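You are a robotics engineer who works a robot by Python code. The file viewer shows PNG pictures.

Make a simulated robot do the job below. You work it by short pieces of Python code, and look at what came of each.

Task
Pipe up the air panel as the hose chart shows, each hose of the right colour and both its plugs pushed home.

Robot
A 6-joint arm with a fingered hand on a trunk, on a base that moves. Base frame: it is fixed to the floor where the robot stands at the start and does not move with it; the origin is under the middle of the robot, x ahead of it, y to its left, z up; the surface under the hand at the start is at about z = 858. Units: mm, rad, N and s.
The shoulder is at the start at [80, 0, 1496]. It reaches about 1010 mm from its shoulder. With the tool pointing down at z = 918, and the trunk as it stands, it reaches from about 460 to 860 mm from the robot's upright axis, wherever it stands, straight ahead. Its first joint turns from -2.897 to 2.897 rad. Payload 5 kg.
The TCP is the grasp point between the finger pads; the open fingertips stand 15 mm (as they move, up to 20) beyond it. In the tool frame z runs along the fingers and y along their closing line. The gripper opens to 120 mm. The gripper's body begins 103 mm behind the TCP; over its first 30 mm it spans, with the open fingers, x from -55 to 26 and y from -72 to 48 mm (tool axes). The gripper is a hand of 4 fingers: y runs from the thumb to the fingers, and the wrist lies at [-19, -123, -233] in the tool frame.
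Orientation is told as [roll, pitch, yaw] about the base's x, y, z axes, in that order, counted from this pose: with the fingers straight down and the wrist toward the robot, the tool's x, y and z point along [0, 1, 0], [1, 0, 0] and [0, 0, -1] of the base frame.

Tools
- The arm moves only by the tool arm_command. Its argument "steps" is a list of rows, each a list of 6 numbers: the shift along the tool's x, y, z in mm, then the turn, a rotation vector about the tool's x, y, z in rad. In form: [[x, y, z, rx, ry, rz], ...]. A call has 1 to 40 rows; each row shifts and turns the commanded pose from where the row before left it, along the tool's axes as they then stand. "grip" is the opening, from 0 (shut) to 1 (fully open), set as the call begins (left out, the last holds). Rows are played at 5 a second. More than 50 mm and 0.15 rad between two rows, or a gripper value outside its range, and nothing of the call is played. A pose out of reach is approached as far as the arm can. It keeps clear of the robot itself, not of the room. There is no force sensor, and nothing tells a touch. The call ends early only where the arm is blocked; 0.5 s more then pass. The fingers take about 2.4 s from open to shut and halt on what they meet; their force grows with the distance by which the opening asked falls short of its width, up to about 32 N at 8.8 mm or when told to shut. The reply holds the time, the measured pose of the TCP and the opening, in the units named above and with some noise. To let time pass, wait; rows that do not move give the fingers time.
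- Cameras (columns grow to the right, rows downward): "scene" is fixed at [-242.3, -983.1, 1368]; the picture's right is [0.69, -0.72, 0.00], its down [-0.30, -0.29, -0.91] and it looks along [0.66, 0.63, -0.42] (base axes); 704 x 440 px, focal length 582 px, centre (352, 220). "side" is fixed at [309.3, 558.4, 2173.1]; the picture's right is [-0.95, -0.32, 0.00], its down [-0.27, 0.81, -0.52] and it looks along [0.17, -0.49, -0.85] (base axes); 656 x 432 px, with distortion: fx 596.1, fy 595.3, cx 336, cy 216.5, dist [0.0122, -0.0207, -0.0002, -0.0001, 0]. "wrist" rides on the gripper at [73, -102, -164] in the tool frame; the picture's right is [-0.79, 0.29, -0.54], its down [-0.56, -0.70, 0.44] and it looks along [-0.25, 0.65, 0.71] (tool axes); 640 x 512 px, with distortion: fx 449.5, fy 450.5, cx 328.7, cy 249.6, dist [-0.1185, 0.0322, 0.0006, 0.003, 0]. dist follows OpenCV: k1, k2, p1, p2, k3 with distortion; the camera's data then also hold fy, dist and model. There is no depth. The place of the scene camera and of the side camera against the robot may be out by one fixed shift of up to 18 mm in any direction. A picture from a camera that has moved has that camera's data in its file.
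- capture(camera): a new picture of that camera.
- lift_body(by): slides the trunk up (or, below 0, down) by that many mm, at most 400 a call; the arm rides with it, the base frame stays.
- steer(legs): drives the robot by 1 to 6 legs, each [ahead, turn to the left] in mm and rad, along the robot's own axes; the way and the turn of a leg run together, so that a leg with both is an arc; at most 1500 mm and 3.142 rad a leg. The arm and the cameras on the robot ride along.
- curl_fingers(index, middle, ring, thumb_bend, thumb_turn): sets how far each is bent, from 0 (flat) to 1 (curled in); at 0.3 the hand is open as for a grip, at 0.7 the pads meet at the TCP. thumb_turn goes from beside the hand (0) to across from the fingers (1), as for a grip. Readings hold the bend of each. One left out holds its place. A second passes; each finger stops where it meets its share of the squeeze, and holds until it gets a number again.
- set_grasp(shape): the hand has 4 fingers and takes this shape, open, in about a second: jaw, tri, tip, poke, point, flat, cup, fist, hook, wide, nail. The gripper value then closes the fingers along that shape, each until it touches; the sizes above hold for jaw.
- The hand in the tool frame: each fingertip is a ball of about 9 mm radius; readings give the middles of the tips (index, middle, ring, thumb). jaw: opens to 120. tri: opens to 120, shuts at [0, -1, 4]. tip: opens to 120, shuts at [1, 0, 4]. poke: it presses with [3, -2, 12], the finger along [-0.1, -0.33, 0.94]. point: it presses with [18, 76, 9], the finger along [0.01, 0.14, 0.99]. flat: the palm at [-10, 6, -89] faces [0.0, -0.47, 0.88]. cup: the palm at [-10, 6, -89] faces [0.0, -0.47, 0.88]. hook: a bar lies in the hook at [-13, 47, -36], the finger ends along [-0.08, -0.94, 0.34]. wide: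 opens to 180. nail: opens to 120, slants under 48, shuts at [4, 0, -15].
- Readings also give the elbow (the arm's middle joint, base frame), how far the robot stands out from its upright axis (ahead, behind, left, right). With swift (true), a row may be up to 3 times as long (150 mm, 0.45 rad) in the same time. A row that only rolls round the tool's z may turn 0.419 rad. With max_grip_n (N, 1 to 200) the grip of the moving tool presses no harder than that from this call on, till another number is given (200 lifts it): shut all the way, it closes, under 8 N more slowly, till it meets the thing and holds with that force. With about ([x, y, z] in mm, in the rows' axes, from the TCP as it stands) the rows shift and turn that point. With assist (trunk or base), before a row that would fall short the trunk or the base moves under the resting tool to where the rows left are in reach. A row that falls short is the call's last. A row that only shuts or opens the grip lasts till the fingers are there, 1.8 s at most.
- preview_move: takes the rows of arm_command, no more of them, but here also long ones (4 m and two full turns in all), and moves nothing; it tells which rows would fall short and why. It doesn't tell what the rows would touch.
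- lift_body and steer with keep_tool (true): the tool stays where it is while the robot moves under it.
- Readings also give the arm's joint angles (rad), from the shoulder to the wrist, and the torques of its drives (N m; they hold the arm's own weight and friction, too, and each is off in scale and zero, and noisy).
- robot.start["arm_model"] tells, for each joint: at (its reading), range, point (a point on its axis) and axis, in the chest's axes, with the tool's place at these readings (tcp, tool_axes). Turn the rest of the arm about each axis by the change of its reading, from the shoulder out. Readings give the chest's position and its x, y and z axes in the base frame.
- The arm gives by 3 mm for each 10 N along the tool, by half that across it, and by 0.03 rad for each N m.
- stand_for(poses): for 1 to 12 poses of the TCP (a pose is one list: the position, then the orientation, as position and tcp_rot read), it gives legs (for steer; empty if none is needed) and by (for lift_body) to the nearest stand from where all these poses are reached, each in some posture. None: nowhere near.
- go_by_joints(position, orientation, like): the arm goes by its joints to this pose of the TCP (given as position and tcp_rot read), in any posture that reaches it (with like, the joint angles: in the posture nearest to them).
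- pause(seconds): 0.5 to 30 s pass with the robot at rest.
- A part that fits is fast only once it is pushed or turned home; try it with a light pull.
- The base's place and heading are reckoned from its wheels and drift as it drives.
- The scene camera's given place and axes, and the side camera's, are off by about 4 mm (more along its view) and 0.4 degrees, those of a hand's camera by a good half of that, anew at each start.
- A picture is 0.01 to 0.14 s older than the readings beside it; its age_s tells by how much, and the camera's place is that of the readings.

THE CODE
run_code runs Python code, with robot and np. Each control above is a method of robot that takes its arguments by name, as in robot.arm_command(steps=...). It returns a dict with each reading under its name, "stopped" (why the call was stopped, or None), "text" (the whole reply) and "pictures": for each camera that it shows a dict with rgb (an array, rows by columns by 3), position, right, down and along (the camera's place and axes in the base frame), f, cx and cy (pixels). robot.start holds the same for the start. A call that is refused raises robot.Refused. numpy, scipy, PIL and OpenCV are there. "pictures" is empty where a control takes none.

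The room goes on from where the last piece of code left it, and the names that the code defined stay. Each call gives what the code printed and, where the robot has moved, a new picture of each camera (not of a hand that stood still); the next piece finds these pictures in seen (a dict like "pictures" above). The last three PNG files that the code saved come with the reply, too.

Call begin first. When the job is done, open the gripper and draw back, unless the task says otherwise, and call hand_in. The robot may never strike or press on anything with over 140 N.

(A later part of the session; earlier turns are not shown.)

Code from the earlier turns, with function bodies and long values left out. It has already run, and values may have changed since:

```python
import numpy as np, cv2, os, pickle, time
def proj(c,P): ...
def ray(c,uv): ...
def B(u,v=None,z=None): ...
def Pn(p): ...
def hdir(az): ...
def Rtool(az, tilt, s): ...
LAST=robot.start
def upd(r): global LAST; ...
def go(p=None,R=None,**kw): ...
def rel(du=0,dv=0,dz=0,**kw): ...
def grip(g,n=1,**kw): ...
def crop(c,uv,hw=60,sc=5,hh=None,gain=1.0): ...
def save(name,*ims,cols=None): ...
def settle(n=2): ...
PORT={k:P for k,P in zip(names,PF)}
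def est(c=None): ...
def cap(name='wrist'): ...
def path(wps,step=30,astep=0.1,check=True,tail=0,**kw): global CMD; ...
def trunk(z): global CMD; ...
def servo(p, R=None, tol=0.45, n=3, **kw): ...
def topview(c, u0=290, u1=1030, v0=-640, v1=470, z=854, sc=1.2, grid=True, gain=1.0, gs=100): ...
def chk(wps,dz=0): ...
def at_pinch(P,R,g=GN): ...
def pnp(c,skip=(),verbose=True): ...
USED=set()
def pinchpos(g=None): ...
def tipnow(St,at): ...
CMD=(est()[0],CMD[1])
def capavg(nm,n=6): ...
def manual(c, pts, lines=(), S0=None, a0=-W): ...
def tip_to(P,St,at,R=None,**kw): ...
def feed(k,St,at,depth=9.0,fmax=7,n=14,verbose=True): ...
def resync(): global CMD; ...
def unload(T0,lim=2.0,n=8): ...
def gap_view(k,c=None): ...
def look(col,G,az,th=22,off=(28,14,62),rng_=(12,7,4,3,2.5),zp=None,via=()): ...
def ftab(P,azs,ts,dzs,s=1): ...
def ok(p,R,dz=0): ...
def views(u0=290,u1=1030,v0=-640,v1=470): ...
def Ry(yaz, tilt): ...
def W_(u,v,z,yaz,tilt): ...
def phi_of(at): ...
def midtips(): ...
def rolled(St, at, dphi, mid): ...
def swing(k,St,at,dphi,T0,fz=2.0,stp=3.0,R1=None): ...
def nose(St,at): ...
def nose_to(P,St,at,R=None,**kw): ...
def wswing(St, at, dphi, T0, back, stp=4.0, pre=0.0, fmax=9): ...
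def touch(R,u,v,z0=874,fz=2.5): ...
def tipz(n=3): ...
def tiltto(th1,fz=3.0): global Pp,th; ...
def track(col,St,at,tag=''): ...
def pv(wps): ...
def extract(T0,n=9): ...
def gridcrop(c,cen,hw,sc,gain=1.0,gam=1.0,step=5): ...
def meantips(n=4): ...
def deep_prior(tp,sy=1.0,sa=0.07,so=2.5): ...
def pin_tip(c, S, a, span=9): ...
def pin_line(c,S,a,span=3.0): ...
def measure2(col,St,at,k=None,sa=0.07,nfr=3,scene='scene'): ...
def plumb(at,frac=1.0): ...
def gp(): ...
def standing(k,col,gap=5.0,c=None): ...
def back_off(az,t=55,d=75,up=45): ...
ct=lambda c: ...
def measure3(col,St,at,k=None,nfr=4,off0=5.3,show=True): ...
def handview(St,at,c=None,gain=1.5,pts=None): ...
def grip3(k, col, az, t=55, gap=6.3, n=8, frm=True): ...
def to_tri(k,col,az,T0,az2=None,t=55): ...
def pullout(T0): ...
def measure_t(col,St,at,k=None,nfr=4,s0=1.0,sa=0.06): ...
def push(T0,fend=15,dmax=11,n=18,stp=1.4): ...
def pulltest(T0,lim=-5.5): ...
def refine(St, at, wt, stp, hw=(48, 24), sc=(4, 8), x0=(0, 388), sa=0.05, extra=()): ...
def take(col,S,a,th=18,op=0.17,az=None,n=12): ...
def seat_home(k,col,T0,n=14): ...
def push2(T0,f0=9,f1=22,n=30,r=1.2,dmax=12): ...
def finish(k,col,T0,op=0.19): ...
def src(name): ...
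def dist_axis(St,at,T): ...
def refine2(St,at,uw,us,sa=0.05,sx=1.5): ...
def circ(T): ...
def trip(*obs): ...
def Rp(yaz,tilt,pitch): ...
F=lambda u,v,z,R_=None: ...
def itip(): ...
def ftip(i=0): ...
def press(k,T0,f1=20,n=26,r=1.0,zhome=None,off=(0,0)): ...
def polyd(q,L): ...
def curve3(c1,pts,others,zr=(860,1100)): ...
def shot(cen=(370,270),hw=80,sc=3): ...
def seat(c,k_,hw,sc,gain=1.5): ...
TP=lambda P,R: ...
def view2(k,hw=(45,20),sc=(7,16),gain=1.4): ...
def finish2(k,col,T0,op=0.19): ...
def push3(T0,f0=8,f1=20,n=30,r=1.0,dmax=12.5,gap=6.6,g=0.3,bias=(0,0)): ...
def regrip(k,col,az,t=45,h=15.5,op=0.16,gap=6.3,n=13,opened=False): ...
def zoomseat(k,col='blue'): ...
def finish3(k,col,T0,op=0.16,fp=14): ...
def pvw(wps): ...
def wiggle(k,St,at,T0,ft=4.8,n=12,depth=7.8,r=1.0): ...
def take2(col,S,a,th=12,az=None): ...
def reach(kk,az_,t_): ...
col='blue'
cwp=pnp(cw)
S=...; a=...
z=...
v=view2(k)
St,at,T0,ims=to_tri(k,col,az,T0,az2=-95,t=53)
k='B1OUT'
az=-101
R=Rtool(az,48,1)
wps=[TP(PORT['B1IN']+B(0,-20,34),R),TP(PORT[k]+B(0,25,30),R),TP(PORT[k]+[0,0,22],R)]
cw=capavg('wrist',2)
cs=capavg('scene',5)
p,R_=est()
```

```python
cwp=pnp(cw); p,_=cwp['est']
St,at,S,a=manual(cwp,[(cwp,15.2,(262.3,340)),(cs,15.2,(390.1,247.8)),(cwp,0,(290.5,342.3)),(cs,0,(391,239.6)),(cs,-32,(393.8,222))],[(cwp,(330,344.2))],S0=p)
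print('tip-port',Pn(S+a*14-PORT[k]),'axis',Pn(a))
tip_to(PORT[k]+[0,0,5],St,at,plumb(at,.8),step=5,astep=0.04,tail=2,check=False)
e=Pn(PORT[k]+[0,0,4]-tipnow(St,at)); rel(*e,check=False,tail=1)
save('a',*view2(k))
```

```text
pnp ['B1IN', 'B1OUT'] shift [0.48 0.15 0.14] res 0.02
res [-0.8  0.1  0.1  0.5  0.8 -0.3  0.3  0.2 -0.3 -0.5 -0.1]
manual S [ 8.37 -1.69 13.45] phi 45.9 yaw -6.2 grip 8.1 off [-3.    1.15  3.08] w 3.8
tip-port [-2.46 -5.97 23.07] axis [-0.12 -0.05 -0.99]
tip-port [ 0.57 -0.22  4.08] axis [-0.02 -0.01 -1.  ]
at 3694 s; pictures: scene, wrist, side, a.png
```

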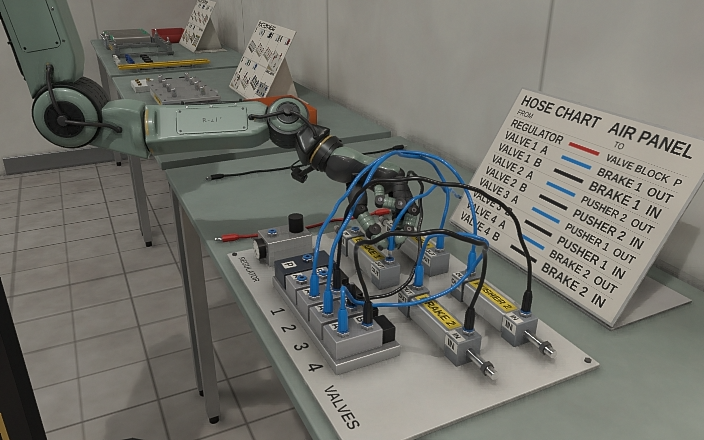

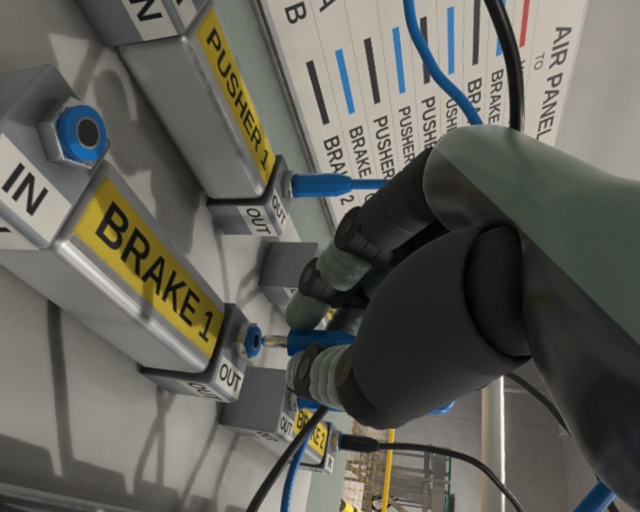

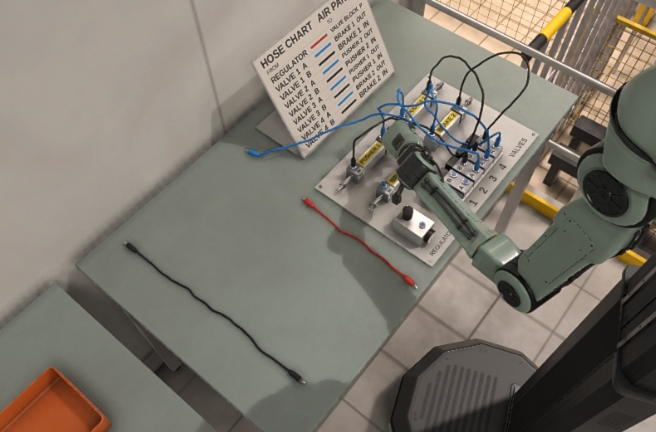

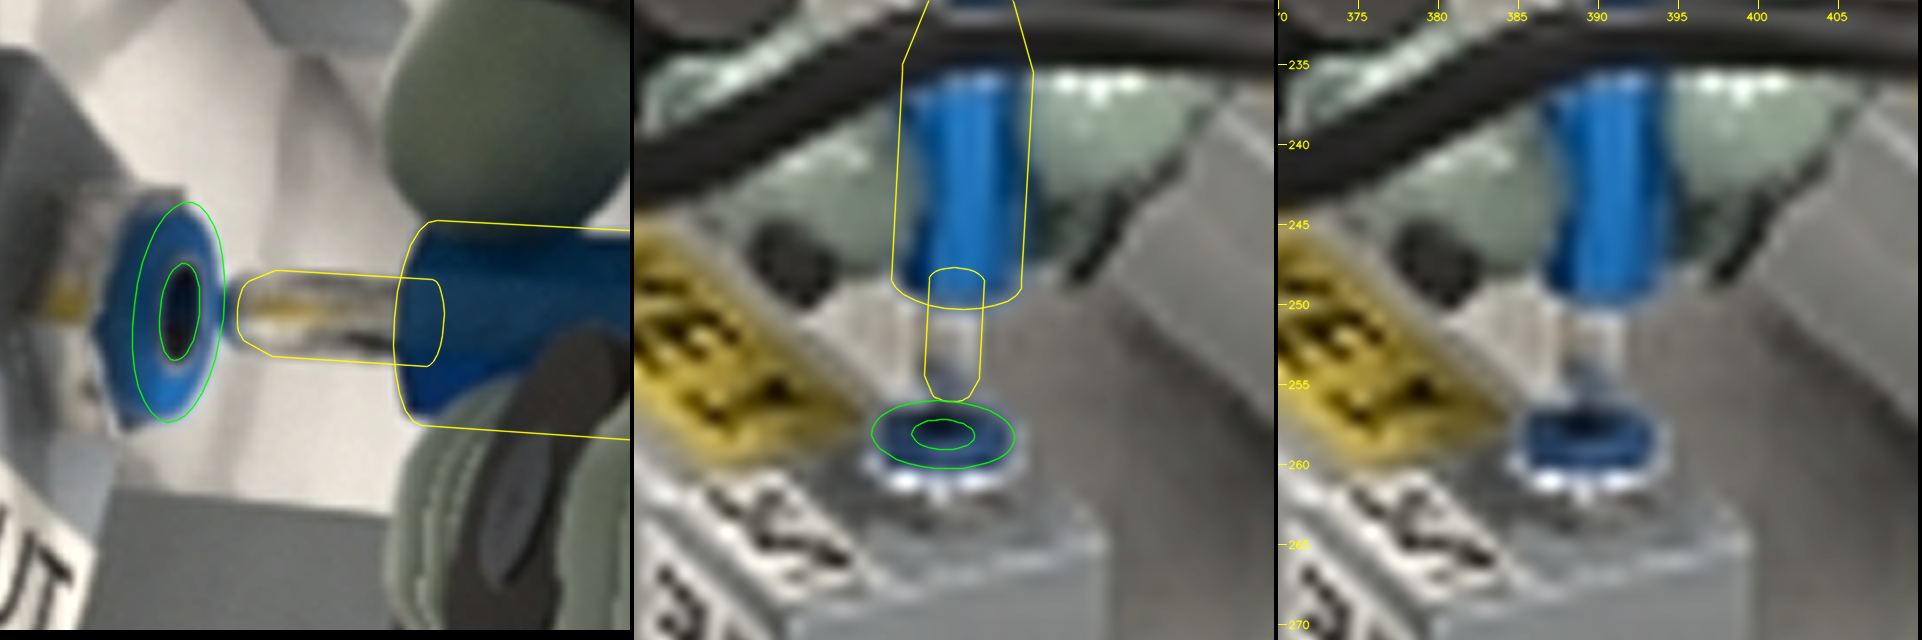

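```python
z,f,T0=feed(k,St,at,depth=7.8,fmax=6)
if z>-6.8: z=wiggle(k,St,at,T0)
save('b',*view2(k)); assert z<-6.5
unload(T0); T0,ims=regrip(k,col,az,t=42,n=15); save('a',*ims)
```

```text
feed z:F 3.3:-1.0 2.2:-0.8 0.3:-1.6 -0.8:0.8 -3.9:2.0 -4.3:1.6 -5.2:4.0 -7.9:2.7 -8.4:3.5 last F [ 0.9  -1.55  3.5 ] xy [0.82 0.3 ]
tip-port [ 0.81  0.92 -8.8 ] axis [-0.02 -0.01 -1.  ]
sim err 0.0 margin 1.01 jump 0.08 [ 0.67  0.06  1.56 -0.63 -0.88 -0.16]
servo [ 0.57 -0.24  1.12]
standing B1OUT gap 8.0 lean [-0.08  0.02] n 84 rms 0.58
regrip w 4.0 [[12.4, 9.0, 4.9], [-11.5, 10.8, 4.8], [-32.6, -4.5, -77.9], [-0.2, -14.0, 3.2]] [ 1.78  0.66 -1.85]
at 3719 s; pictures: scene, wrist, side, b.png, a.png
```

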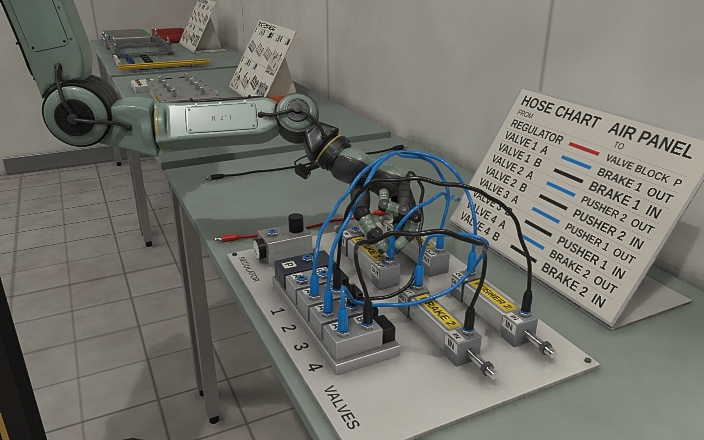

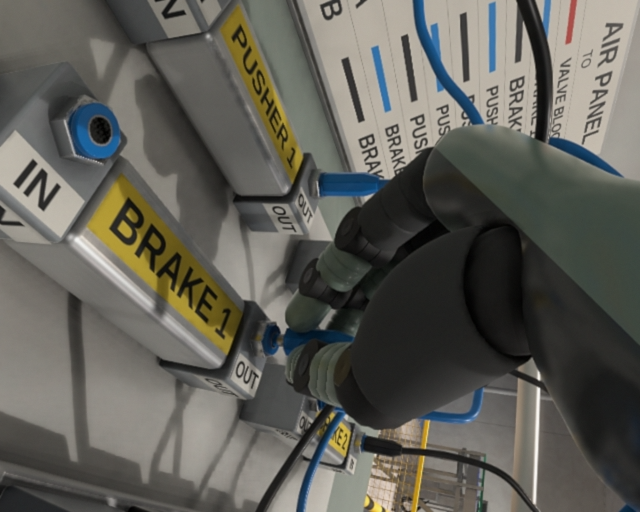

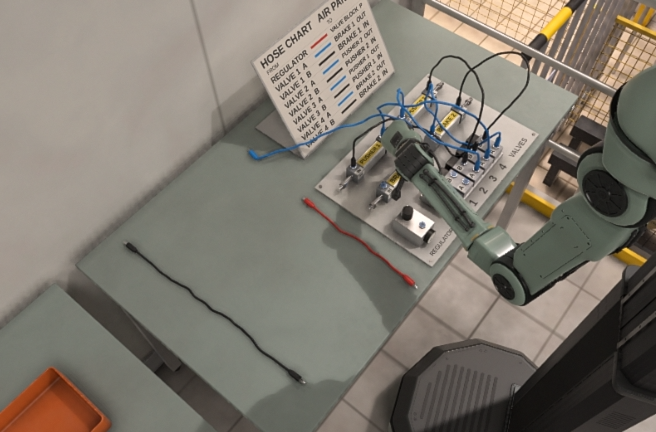

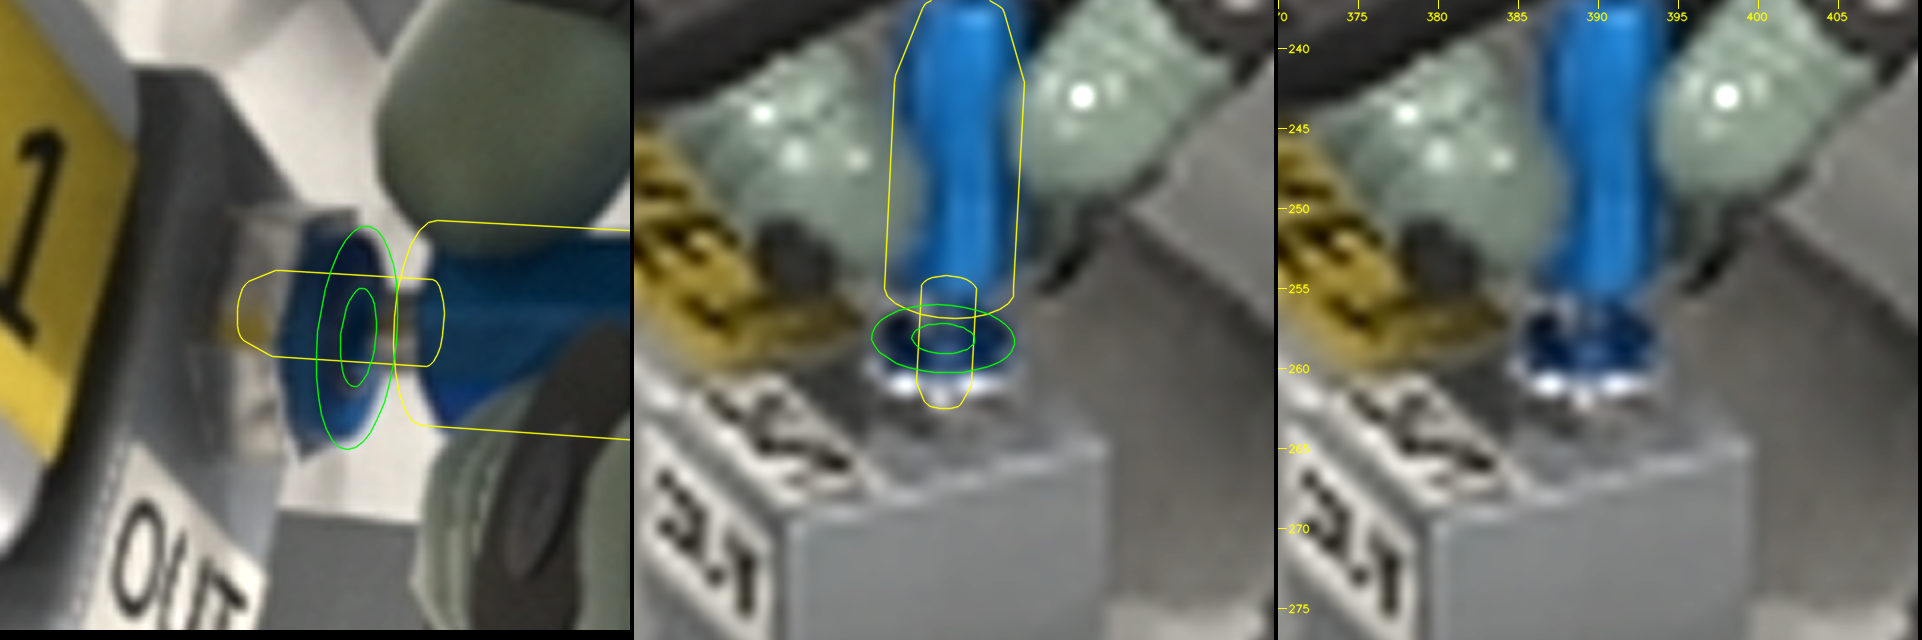

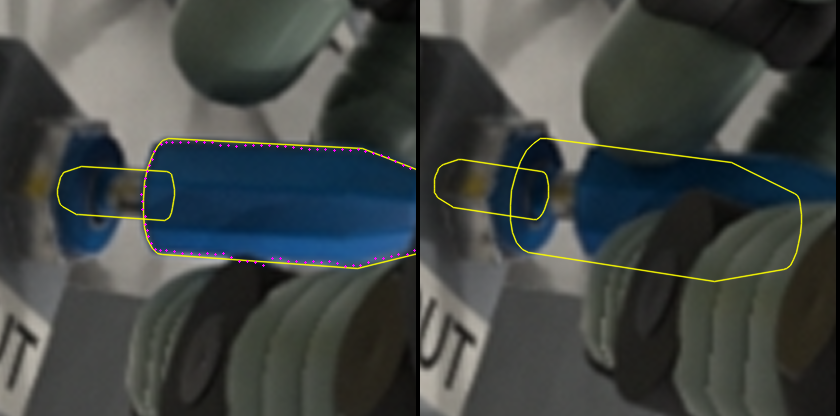

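```python
push3(T0,gap=9.3,dmax=14.5,lim=1.8,r=1.2)
save('a',zoomseat(k,col),gap_view(k)); print(LAST['fingertips'])
```

```text
push travel:F 0.9:0.4(3,-0) 1.6:3.7(2,-1) 2.0:6.8(0,1) 2.1:7.1(1,1) 2.8:7.5(0,1) 3.2:8.3(-1,0) 2.9:9.0(-3,0) 4.3:8.5(0,-4) 4.6:11.0(1,-1) 5.2:12.2(1,1) 5.1:12.7(-1,3) 5.8:11.9(-2,2) 6.1:13.2(-2,0) 6.9:13.6(0,-0) 6.1:15.2(1,0) 6.1:15.5(1,1) 8.4:17.1(-1,3) 7.8:16.1(-1,3) 10.4:18.0(-2,3) 11.2:15.5(0,-1) 11.7:18.3(0,-0) xy [0.2 1.6]
[[9.7, 5.7, 4.1], [-11.6, 11.0, 4.4], [-33.5, -4.1, -77.9], [-5.1, -14.2, 3.0]]
at 3742 s; pictures: scene, wrist, side, a.png
```

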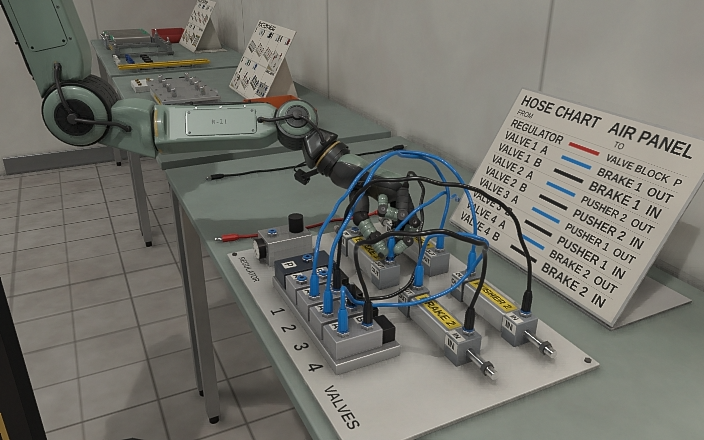

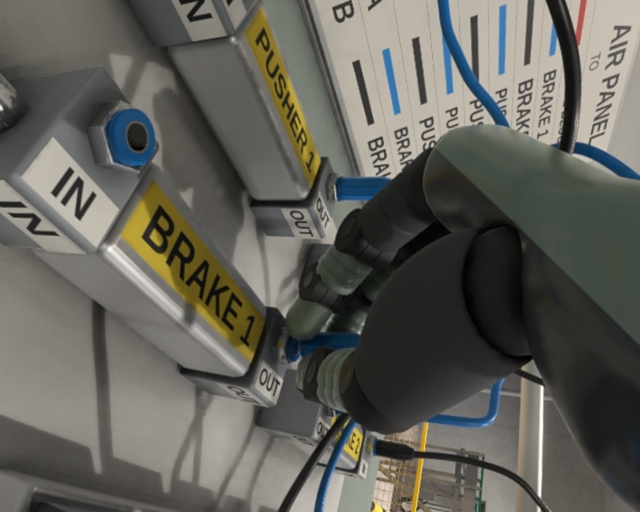

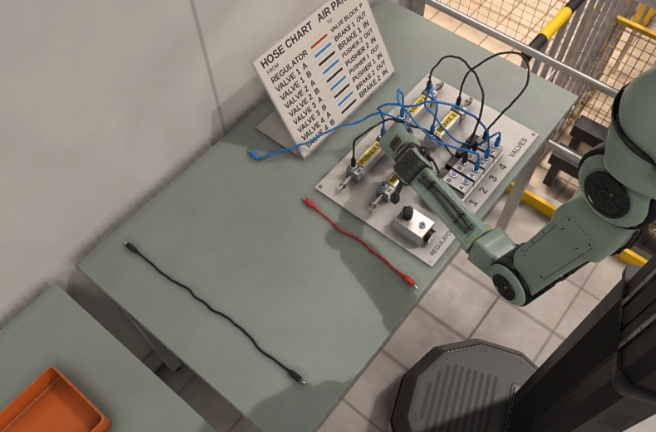

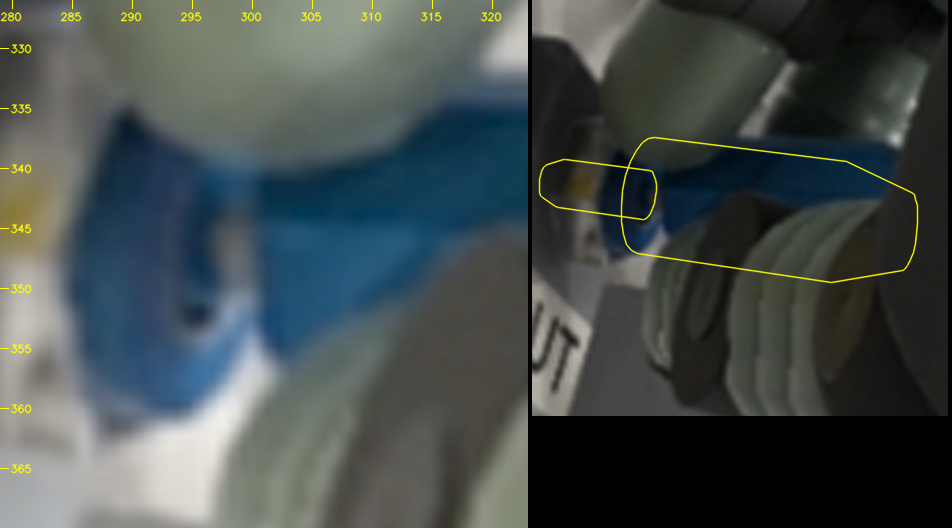

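```python
unload(T0); T0,ims=regrip(k,col,az,t=40,n=16,gap=5.5,h=16.5); save('b',*ims)
push3(T0,gap=7.5,dmax=12.5,lim=1.8,r=1.3,f0=9)
save('a',zoomseat(k,col),gap_view(k)); print(LAST['fingertips'])
```

```text
sim err 0.0 margin 0.99 jump 0.08 [ 0.69  0.05  1.57 -0.58 -0.88 -0.19]
servo [-0.2  -0.94  0.64]
standing B1OUT gap 5.3 lean [-0.02  0.  ] n 83 rms 0.55
regrip w 4.0 [[11.2, 11.8, 5.0], [-12.0, 11.5, 3.8], [-33.6, -6.3, -77.6], [-0.4, -12.3, 4.0]] [-2.27  2.37  1.84]
push travel:F 0.3:3.1(-1,1) 1.2:6.3(-1,0) 1.4:7.2(-1,1) 1.4:8.4(1,0) 2.4:10.4(-1,1) 2.6:10.5(-1,1) 3.0:11.4(-3,0) 2.5:11.0(-2,-1) 2.6:10.5(-0,-0) 3.2:11.2(1,-1) 3.7:12.3(-1,1) 4.6:12.2(-1,-0) 5.4:14.7(-3,0) 5.6:15.9(-3,-2) 8.7:10.6(1,0) CLICK 9.5:14.2(-1,1) 9.4:14.1(-1,-1) xy [-1.8  1.5]
[[10.7, 10.5, 4.4], [-13.1, 12.7, 5.6], [-33.0, -5.2, -78.0], [-3.1, -10.9, 3.8]]
at 3777 s; pictures: scene, wrist, side, b.png, a.png
```

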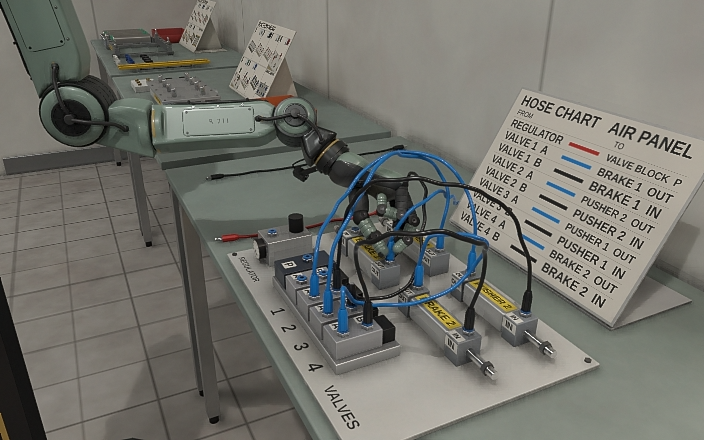

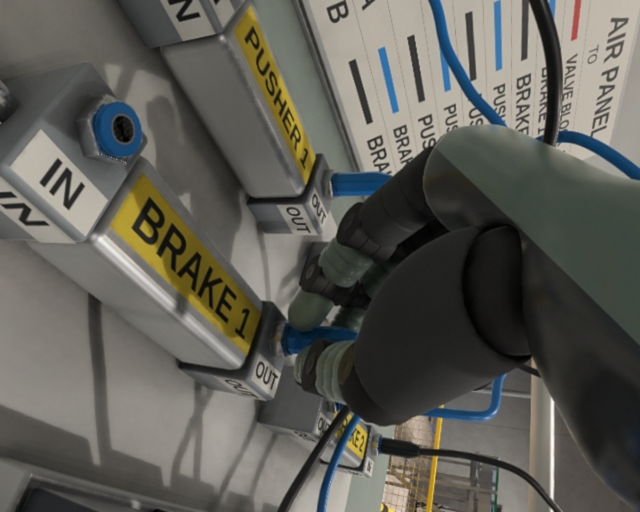

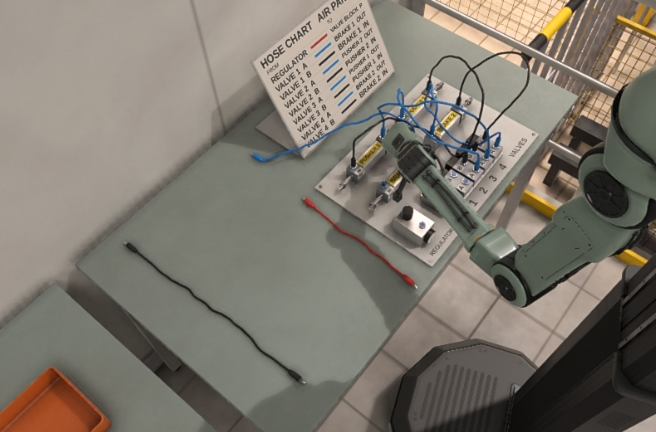

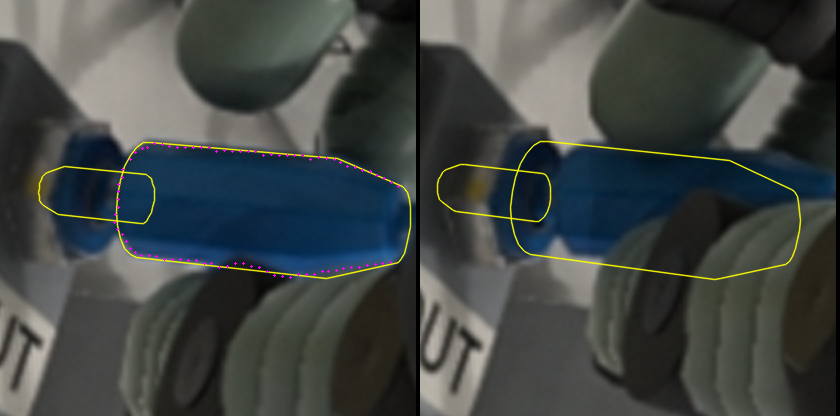

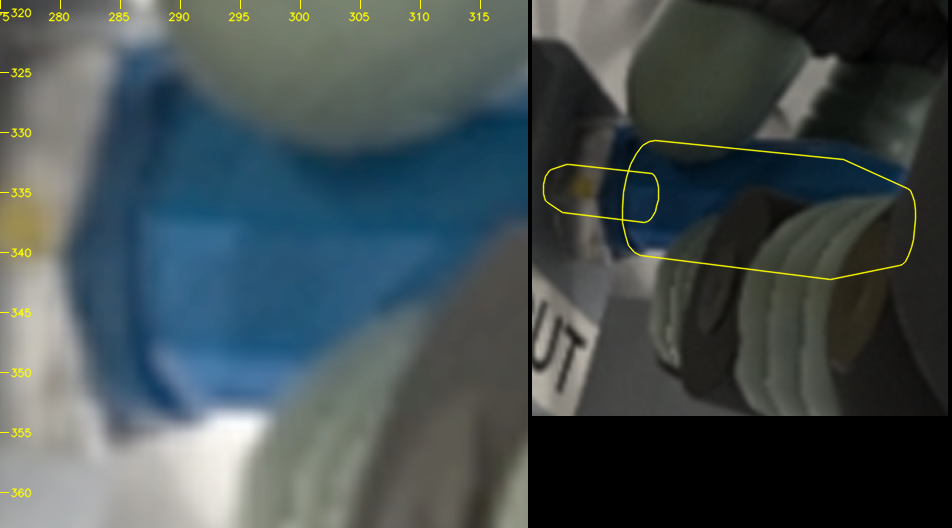

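```python
unload(T0); ims=finish3(k,col,T0); save('a',*ims); USED.add(k)
go(CMD[0]-hdir(az)*28+[0,0,10],step=8,check=False)
rel(-10,70,25,step=14,check=False,tail=1)
```

```text
pull F -5.6 rise 1.4
pressed again [-1.11 -0.36 14.27]
at 3800 s; pictures: scene, wrist, side, a.png
```

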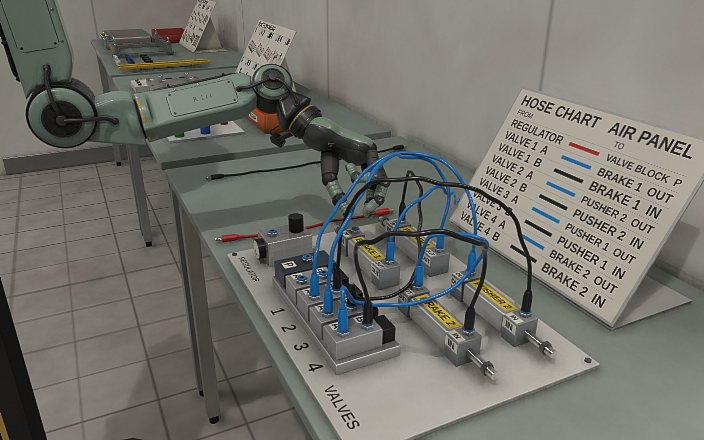

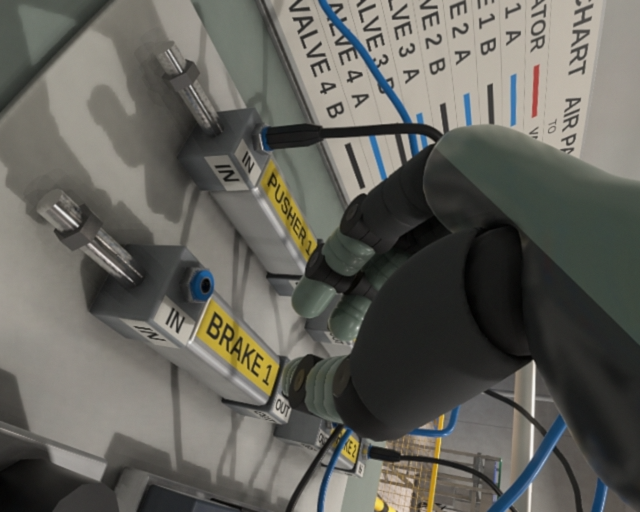

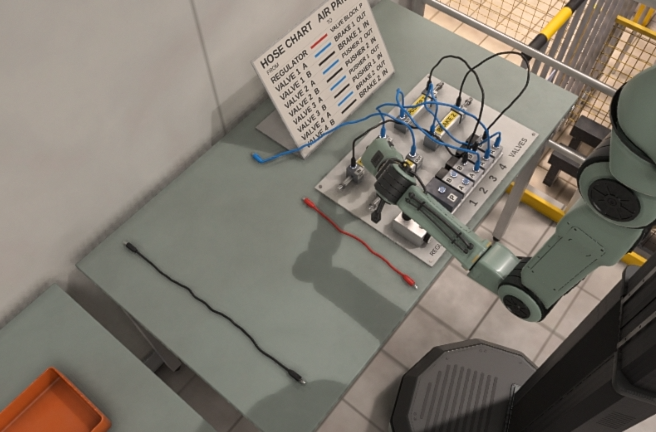

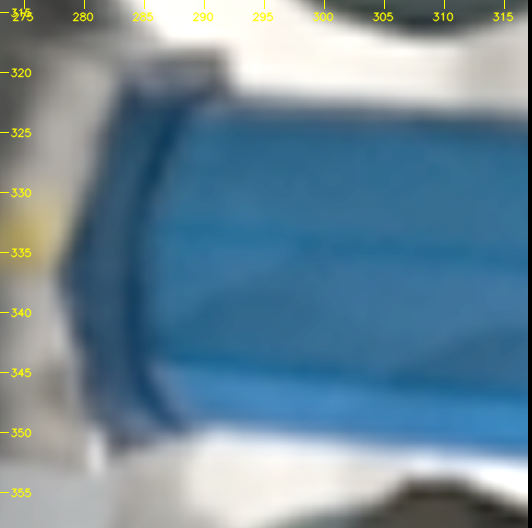

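```python
wps=[(CMD[0]+B(-10,70,45),CMD[1]),(B(600,30,1040),Rtool(-90,12,1))]
assert chk(wps); path(wps,step=22)
upd(robot.set_grasp(shape='nail')); grip(0.18,max_grip_n=200)
trunk(1350)
wps=[at_pinch(B(760,30,960),Rtool(60,0,-1))]; assert chk(wps); path(wps,step=22,tail=2); print('elbow',Pn(np.array(LAST['elbow'])))
cw=cap(); sd=capavg('side',4)
save('a',topview(cw,760,980,-130,90,z=856.5,sc=3.5,gs=20),topview(sd,760,980,-130,90,z=856.5,sc=3.5,gs=20))
```

```text
sim err 0.0 margin 0.59 jump 0.09 [ 0.27  0.11  1.95 -0.22 -1.42 -0.03]
sim err 0.0 margin 0.11 jump 0.12 [ 0.27  0.59  1.52 -0.35 -1.55  0.51]
elbow [ 333.19   47.95 1038.1 ]
at 3813 s; pictures: scene, wrist, side, a.png
```

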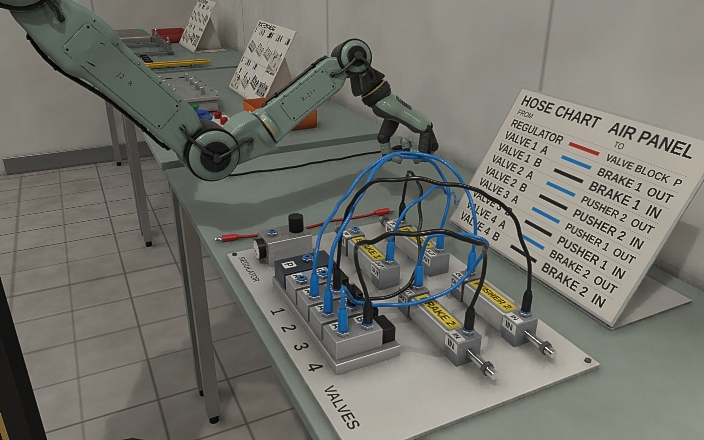

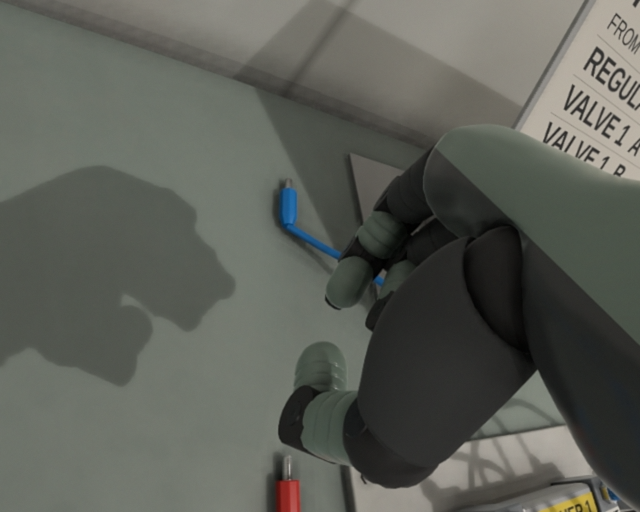

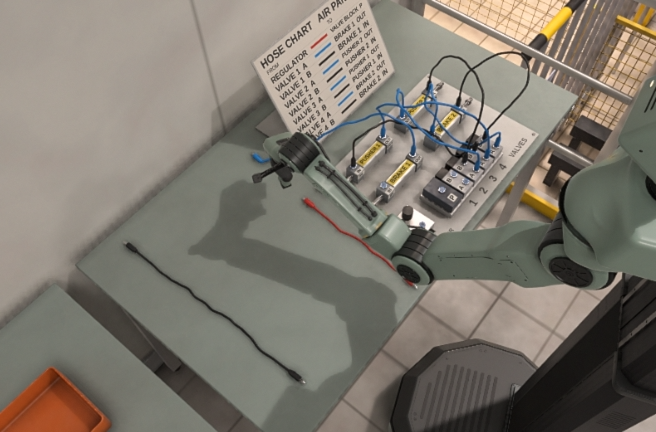

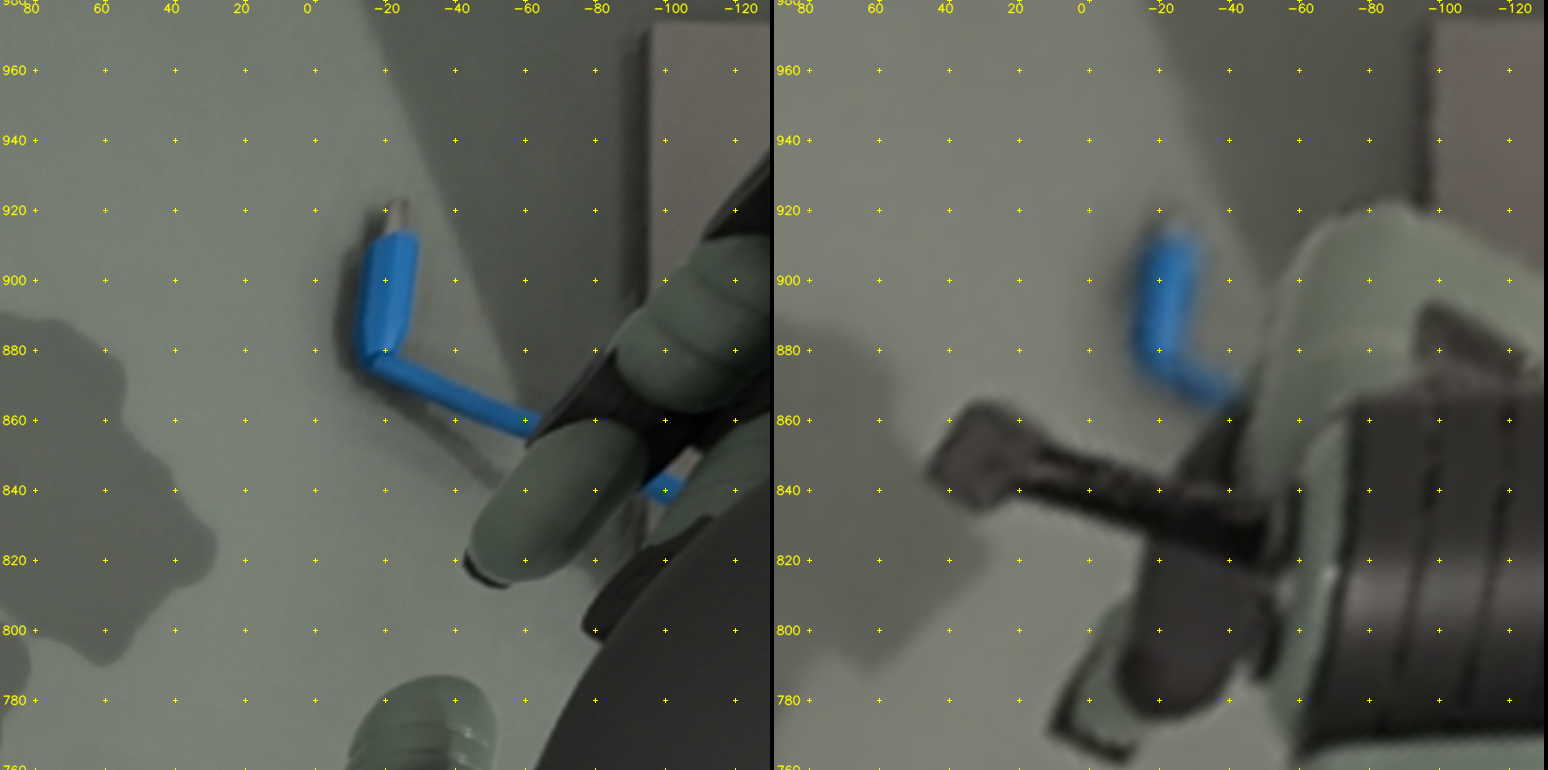

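```python
wps=[at_pinch(B(800,-10,930),Rtool(78,-20,-1))]; assert chk(wps); path(wps,step=15,astep=0.08,tail=2)
cw2=cap(); cs=capavg('scene',4)
save('a',gridcrop(cw,(310,235),50,7,step=10,gain=1.3),gridcrop(cw2,proj(cw2,B(860,-40,862))[0],70,5,step=10,gain=1.3))
G=B(860,-42,864); R=Rtool(72,-20,-1); print(chk([at_pinch(G+[0,0,25],R),at_pinch(G,R)]),pvw([at_pinch(G+[0,0,25],R),at_pinch(G,R)]))
```

```text
sim err 0.0 margin 0.49 jump 0.08 [ 0.29  0.68  1.24 -0.45 -1.35  0.12]
sim err 0.0 margin 0.52 jump 0.24 [ 0.32  0.93  0.56 -0.57 -1.    0.42]
True ok
at 3814 s; pictures: scene, wrist, side, a.png
```

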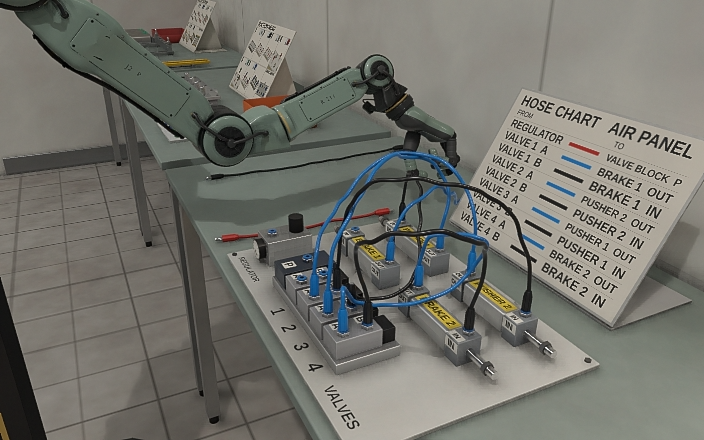

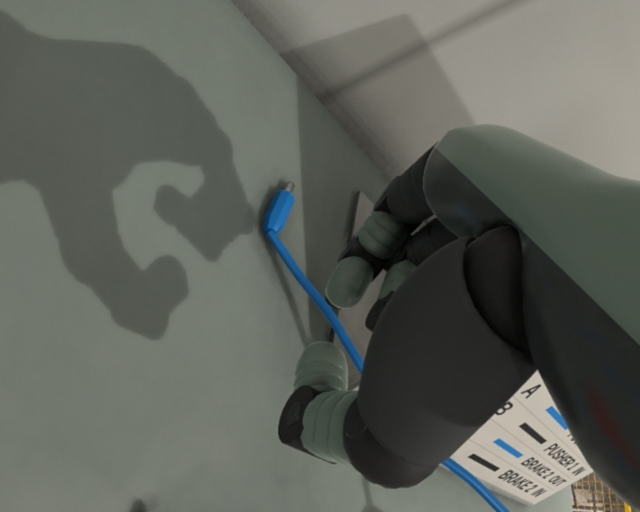

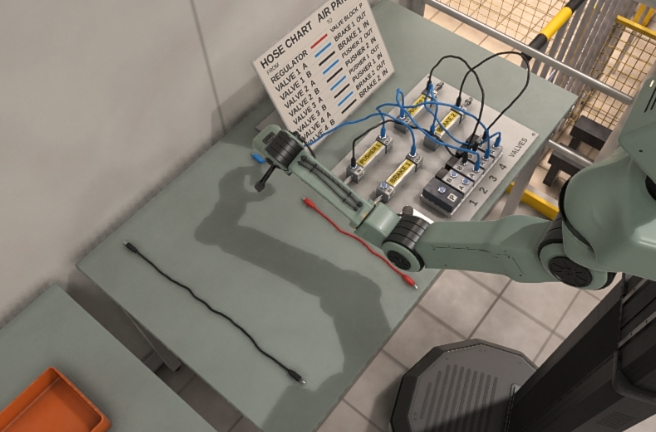

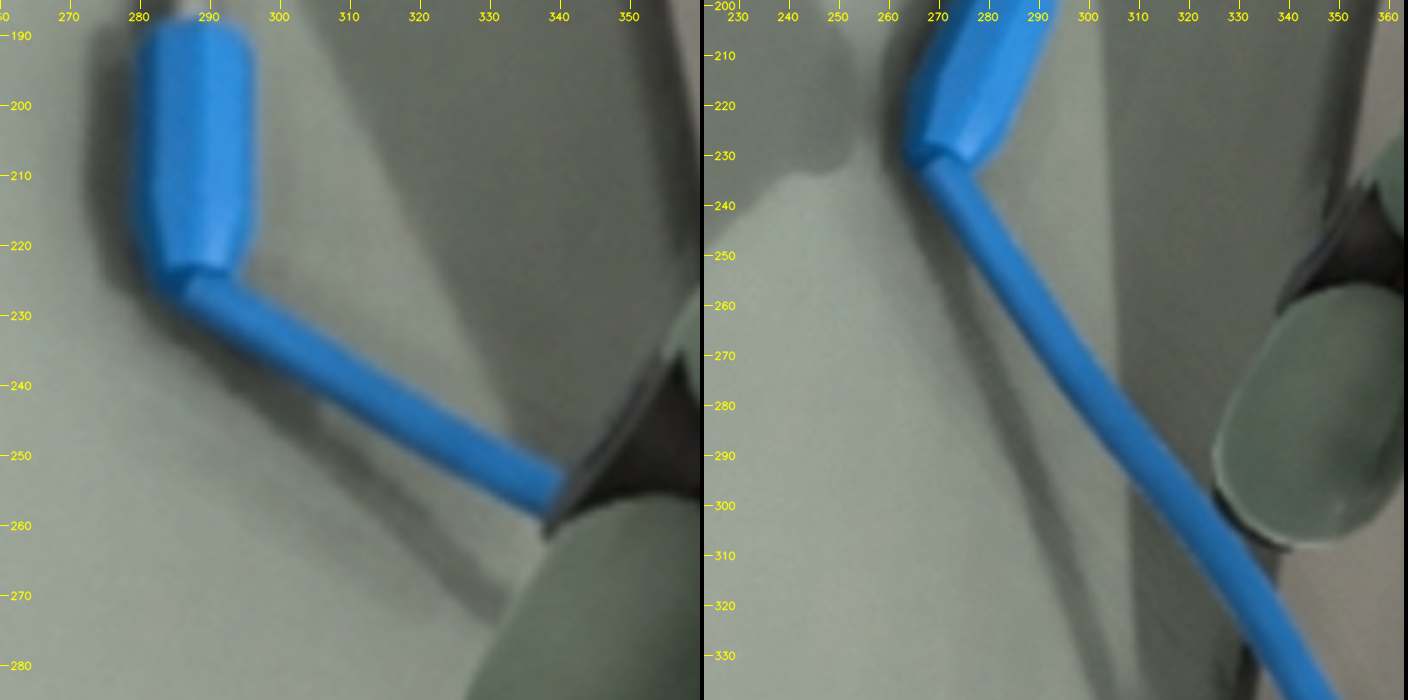

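```python
p2=[(270,232),(281,248),(292.5,266),(307,286),(325,307),(343,335),(358,358)]
l1=np.array([(287,226),(300,233),(320,245),(339,255.7),(380,281)])
sdl=np.array([(263,162),(272,157.5),(281,153.5),(300,147.5),(320,135),(340,123)])
print(curve3(cw2,p2,[(cw,l1)],zr=(850,960)))
print(curve3(cw2,p2,[(sd,sdl)],zr=(850,960)))
print(curve3(cw2,p2,[(cw,l1),(sd,sdl)],zr=(850,960)))
```

```text
[[875. -17. 858.   0.]
 [870. -29. 858.   0.]
 [865. -42. 858.   0.]
 [856. -54. 862.   0.]
 [837. -54. 882.   0.]
 [827. -72. 884.   0.]
 [795. -36. 925.  14.]]
[[874. -16. 860.   2.]
 [864. -22. 867.   0.]
 [862. -39. 862.   0.]
 [856. -54. 862.   0.]
 [844. -65. 872.   0.]
 [831. -80. 877.   0.]
 [820. -92. 882.   0.]]
[[874. -17. 859.   2.]
 [869. -28. 860.   1.]
 [864. -41. 859.   0.]
 [856. -54. 862.   0.]
 [839. -56. 880.   1.]
 [828. -74. 882.   1.]
 [797. -40. 922.  15.]]
at 3814 s; pictures: none, as the robot has not moved
```

```python
p,R=est(); tips=[p+R@np.array(t) for t in LAST['fingertips']]
def ont(c,uv,z=850.):
    o,d=ray(c,np.array(uv,float)); return o+d*(z-o[2])/d[2]
for t,uv in ((tips[3],(170,270)),(tips[0],(212,245))):
    s=ont(cw2,uv); L=(s-t)/(t[2]-850); print(Pn(t),Pn(s),Pn(L))
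s=ont(cw2,(170,270)); L=(s-tips[3])/(tips[3][2]-850)
sh=np.array([(265,240),(275,262),(288,291),(297,314),(305,337)])
for uv in p2[:6]:
    o,d=ray(cw2,np.array(uv,float)); zs=np.arange(852,920,0.5); PP=o+np.outer((zs-o[2])/d[2],d); Q=PP+np.outer(zs-850,L)
    e=polyd(proj(cw2,Q),sh); i=e.argmin(); print(Pn(PP[i]).round(),e[i].round(1))
save('a',gridcrop(cw2,(200,260),90,5,step=10,gain=1.4))
```

```text
[779.21  -6.52 929.99] [821.76  30.53 850.  ] [ 0.53  0.46 -1.  ]
[819.65 -14.93 928.61] [848.4   12.72 850.  ] [ 0.37  0.35 -1.  ]
[880. -22. 852.] 9.6
[868. -27. 861.] 0.3
[860. -37. 864.] 0.2
[851. -48. 869.] 0.1
[841. -60. 876.] 0.1
[828. -74. 882.] 0.1
at 3814 s; pictures: a.png
```

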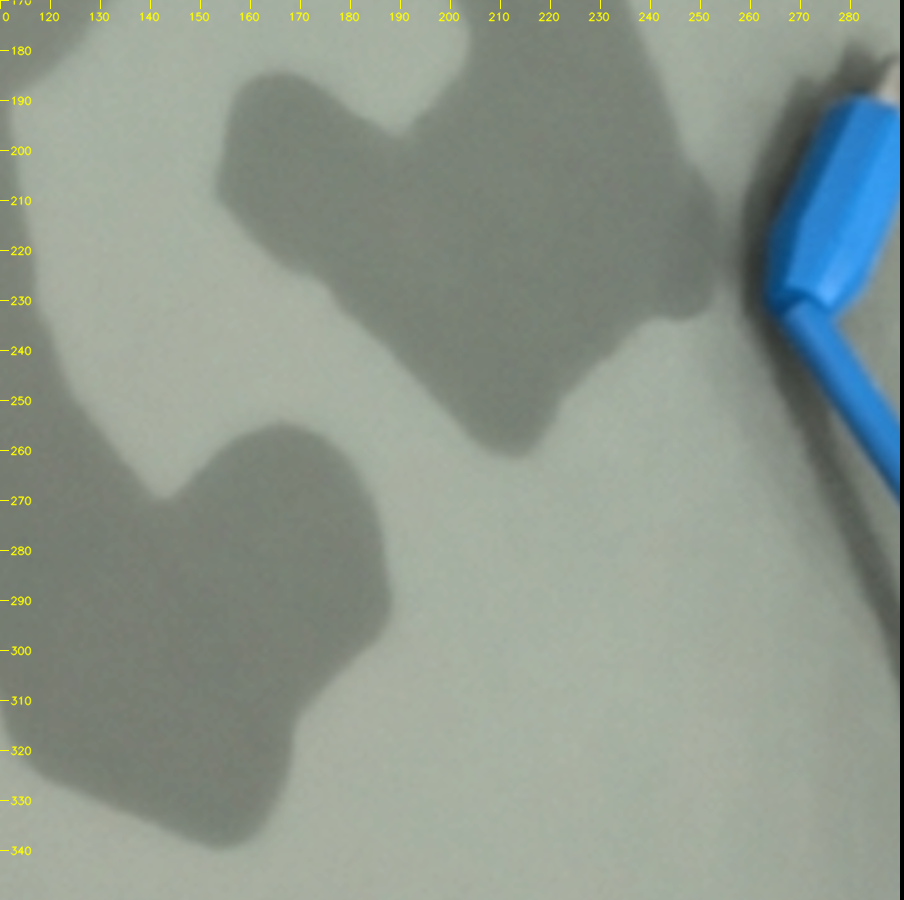

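```python
G=B(857,-41,865.5); R=Rtool(65,-20,-1)
wps=[at_pinch(G+[0,0,26],R)]; assert chk(wps+[at_pinch(G,R)]); path(wps,step=12,tail=1)
servo(at_pinch(G+[0,0,14],R)[0],R,step=6)
cw3=cap(); cen=proj(cw3,G)[0]; im=crop(cw3,cen,70,5,gain=1.3)
for P in [B(868,-27,861),B(860,-37,864),B(851,-48,869),B(841,-60,876),G]:
    q=(proj(cw3,P)[0]-cen+70)*5; cv2.circle(im,tuple(q.astype(int)),4,(255,255,0),1)
save('a',im)
```

```text
sim err 0.0 margin 0.37 jump 0.30 [ 0.31  1.01  0.4  -0.66 -1.02  0.6 ]
at 3819 s; pictures: scene, wrist, side, a.png
```

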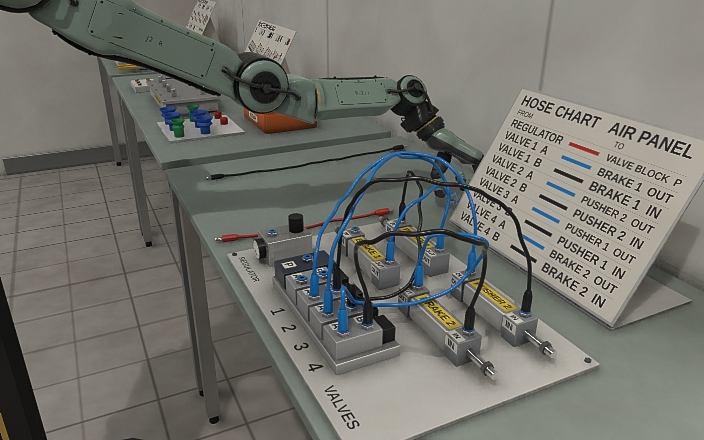

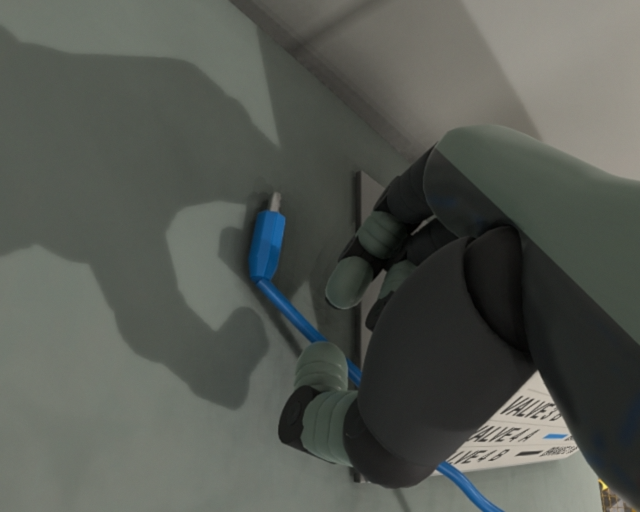

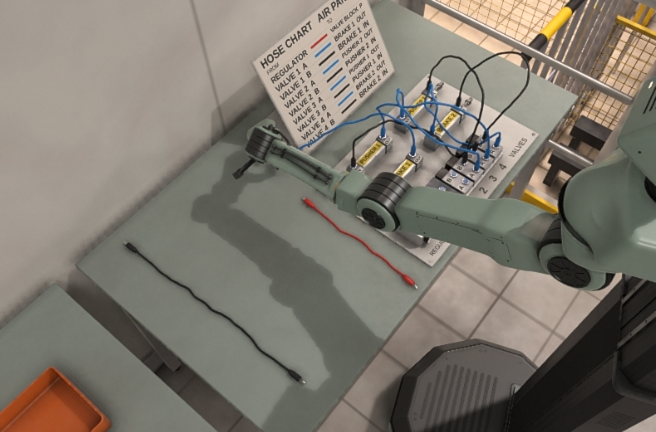

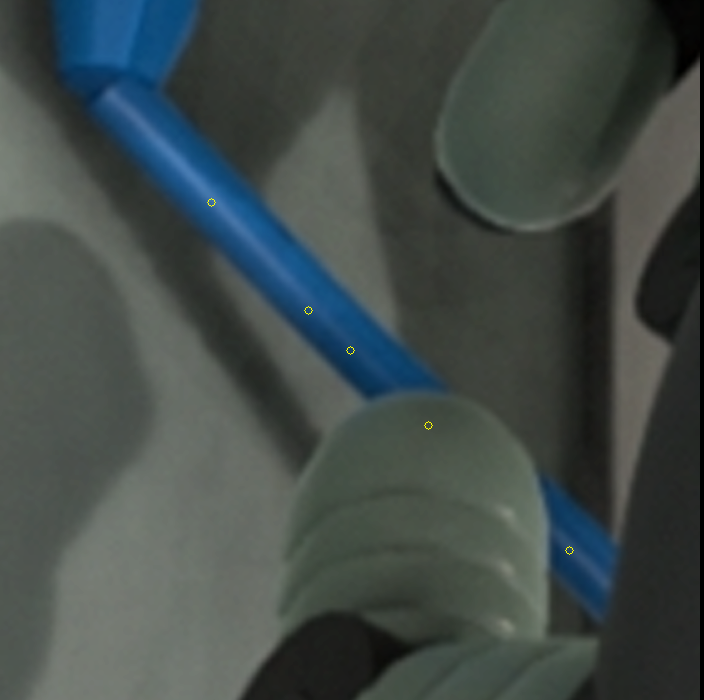

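```python
servo(at_pinch(G+[0,0,0.5],R)[0],R,step=7); print(Pn(pinchpos()))
grip(0,max_grip_n=5); settle(2); print('w',LAST['gripper_width'],LAST['fingertips'])
im1=crop(cap(),(300,310),110,2.5,gain=1.3)
R2=Rtool(66,-14,-1)
wps=[at_pinch(B(848,-38,885),R),at_pinch(B(830,-25,918),R),at_pinch(B(772,45,920),R2)]
assert chk(wps); path(wps,step=7,tail=3,check=False)
cw=cap(); cs=capavg('scene',3); print('w',LAST['gripper_width'])
save('a',im1,gridcrop(cw,(270,310),80,4,step=20,gain=1.3),gridcrop(cs,proj(cs,B(785,75,885))[0],30,11,step=10))
```

```text
[855.92 -42.18 864.8 ]
w 0.0 [[4.6, 7.6, -14.1], [-11.1, -5.0, -66.7], [-33.5, -5.9, -75.8], [3.0, -13.0, -16.3]]
sim err 0.0 margin 0.53 jump 0.21 [ 0.19  0.64  1.3  -0.51 -1.48  0.42]
w 0.0
at 3829 s; pictures: scene, wrist, side, a.png
```

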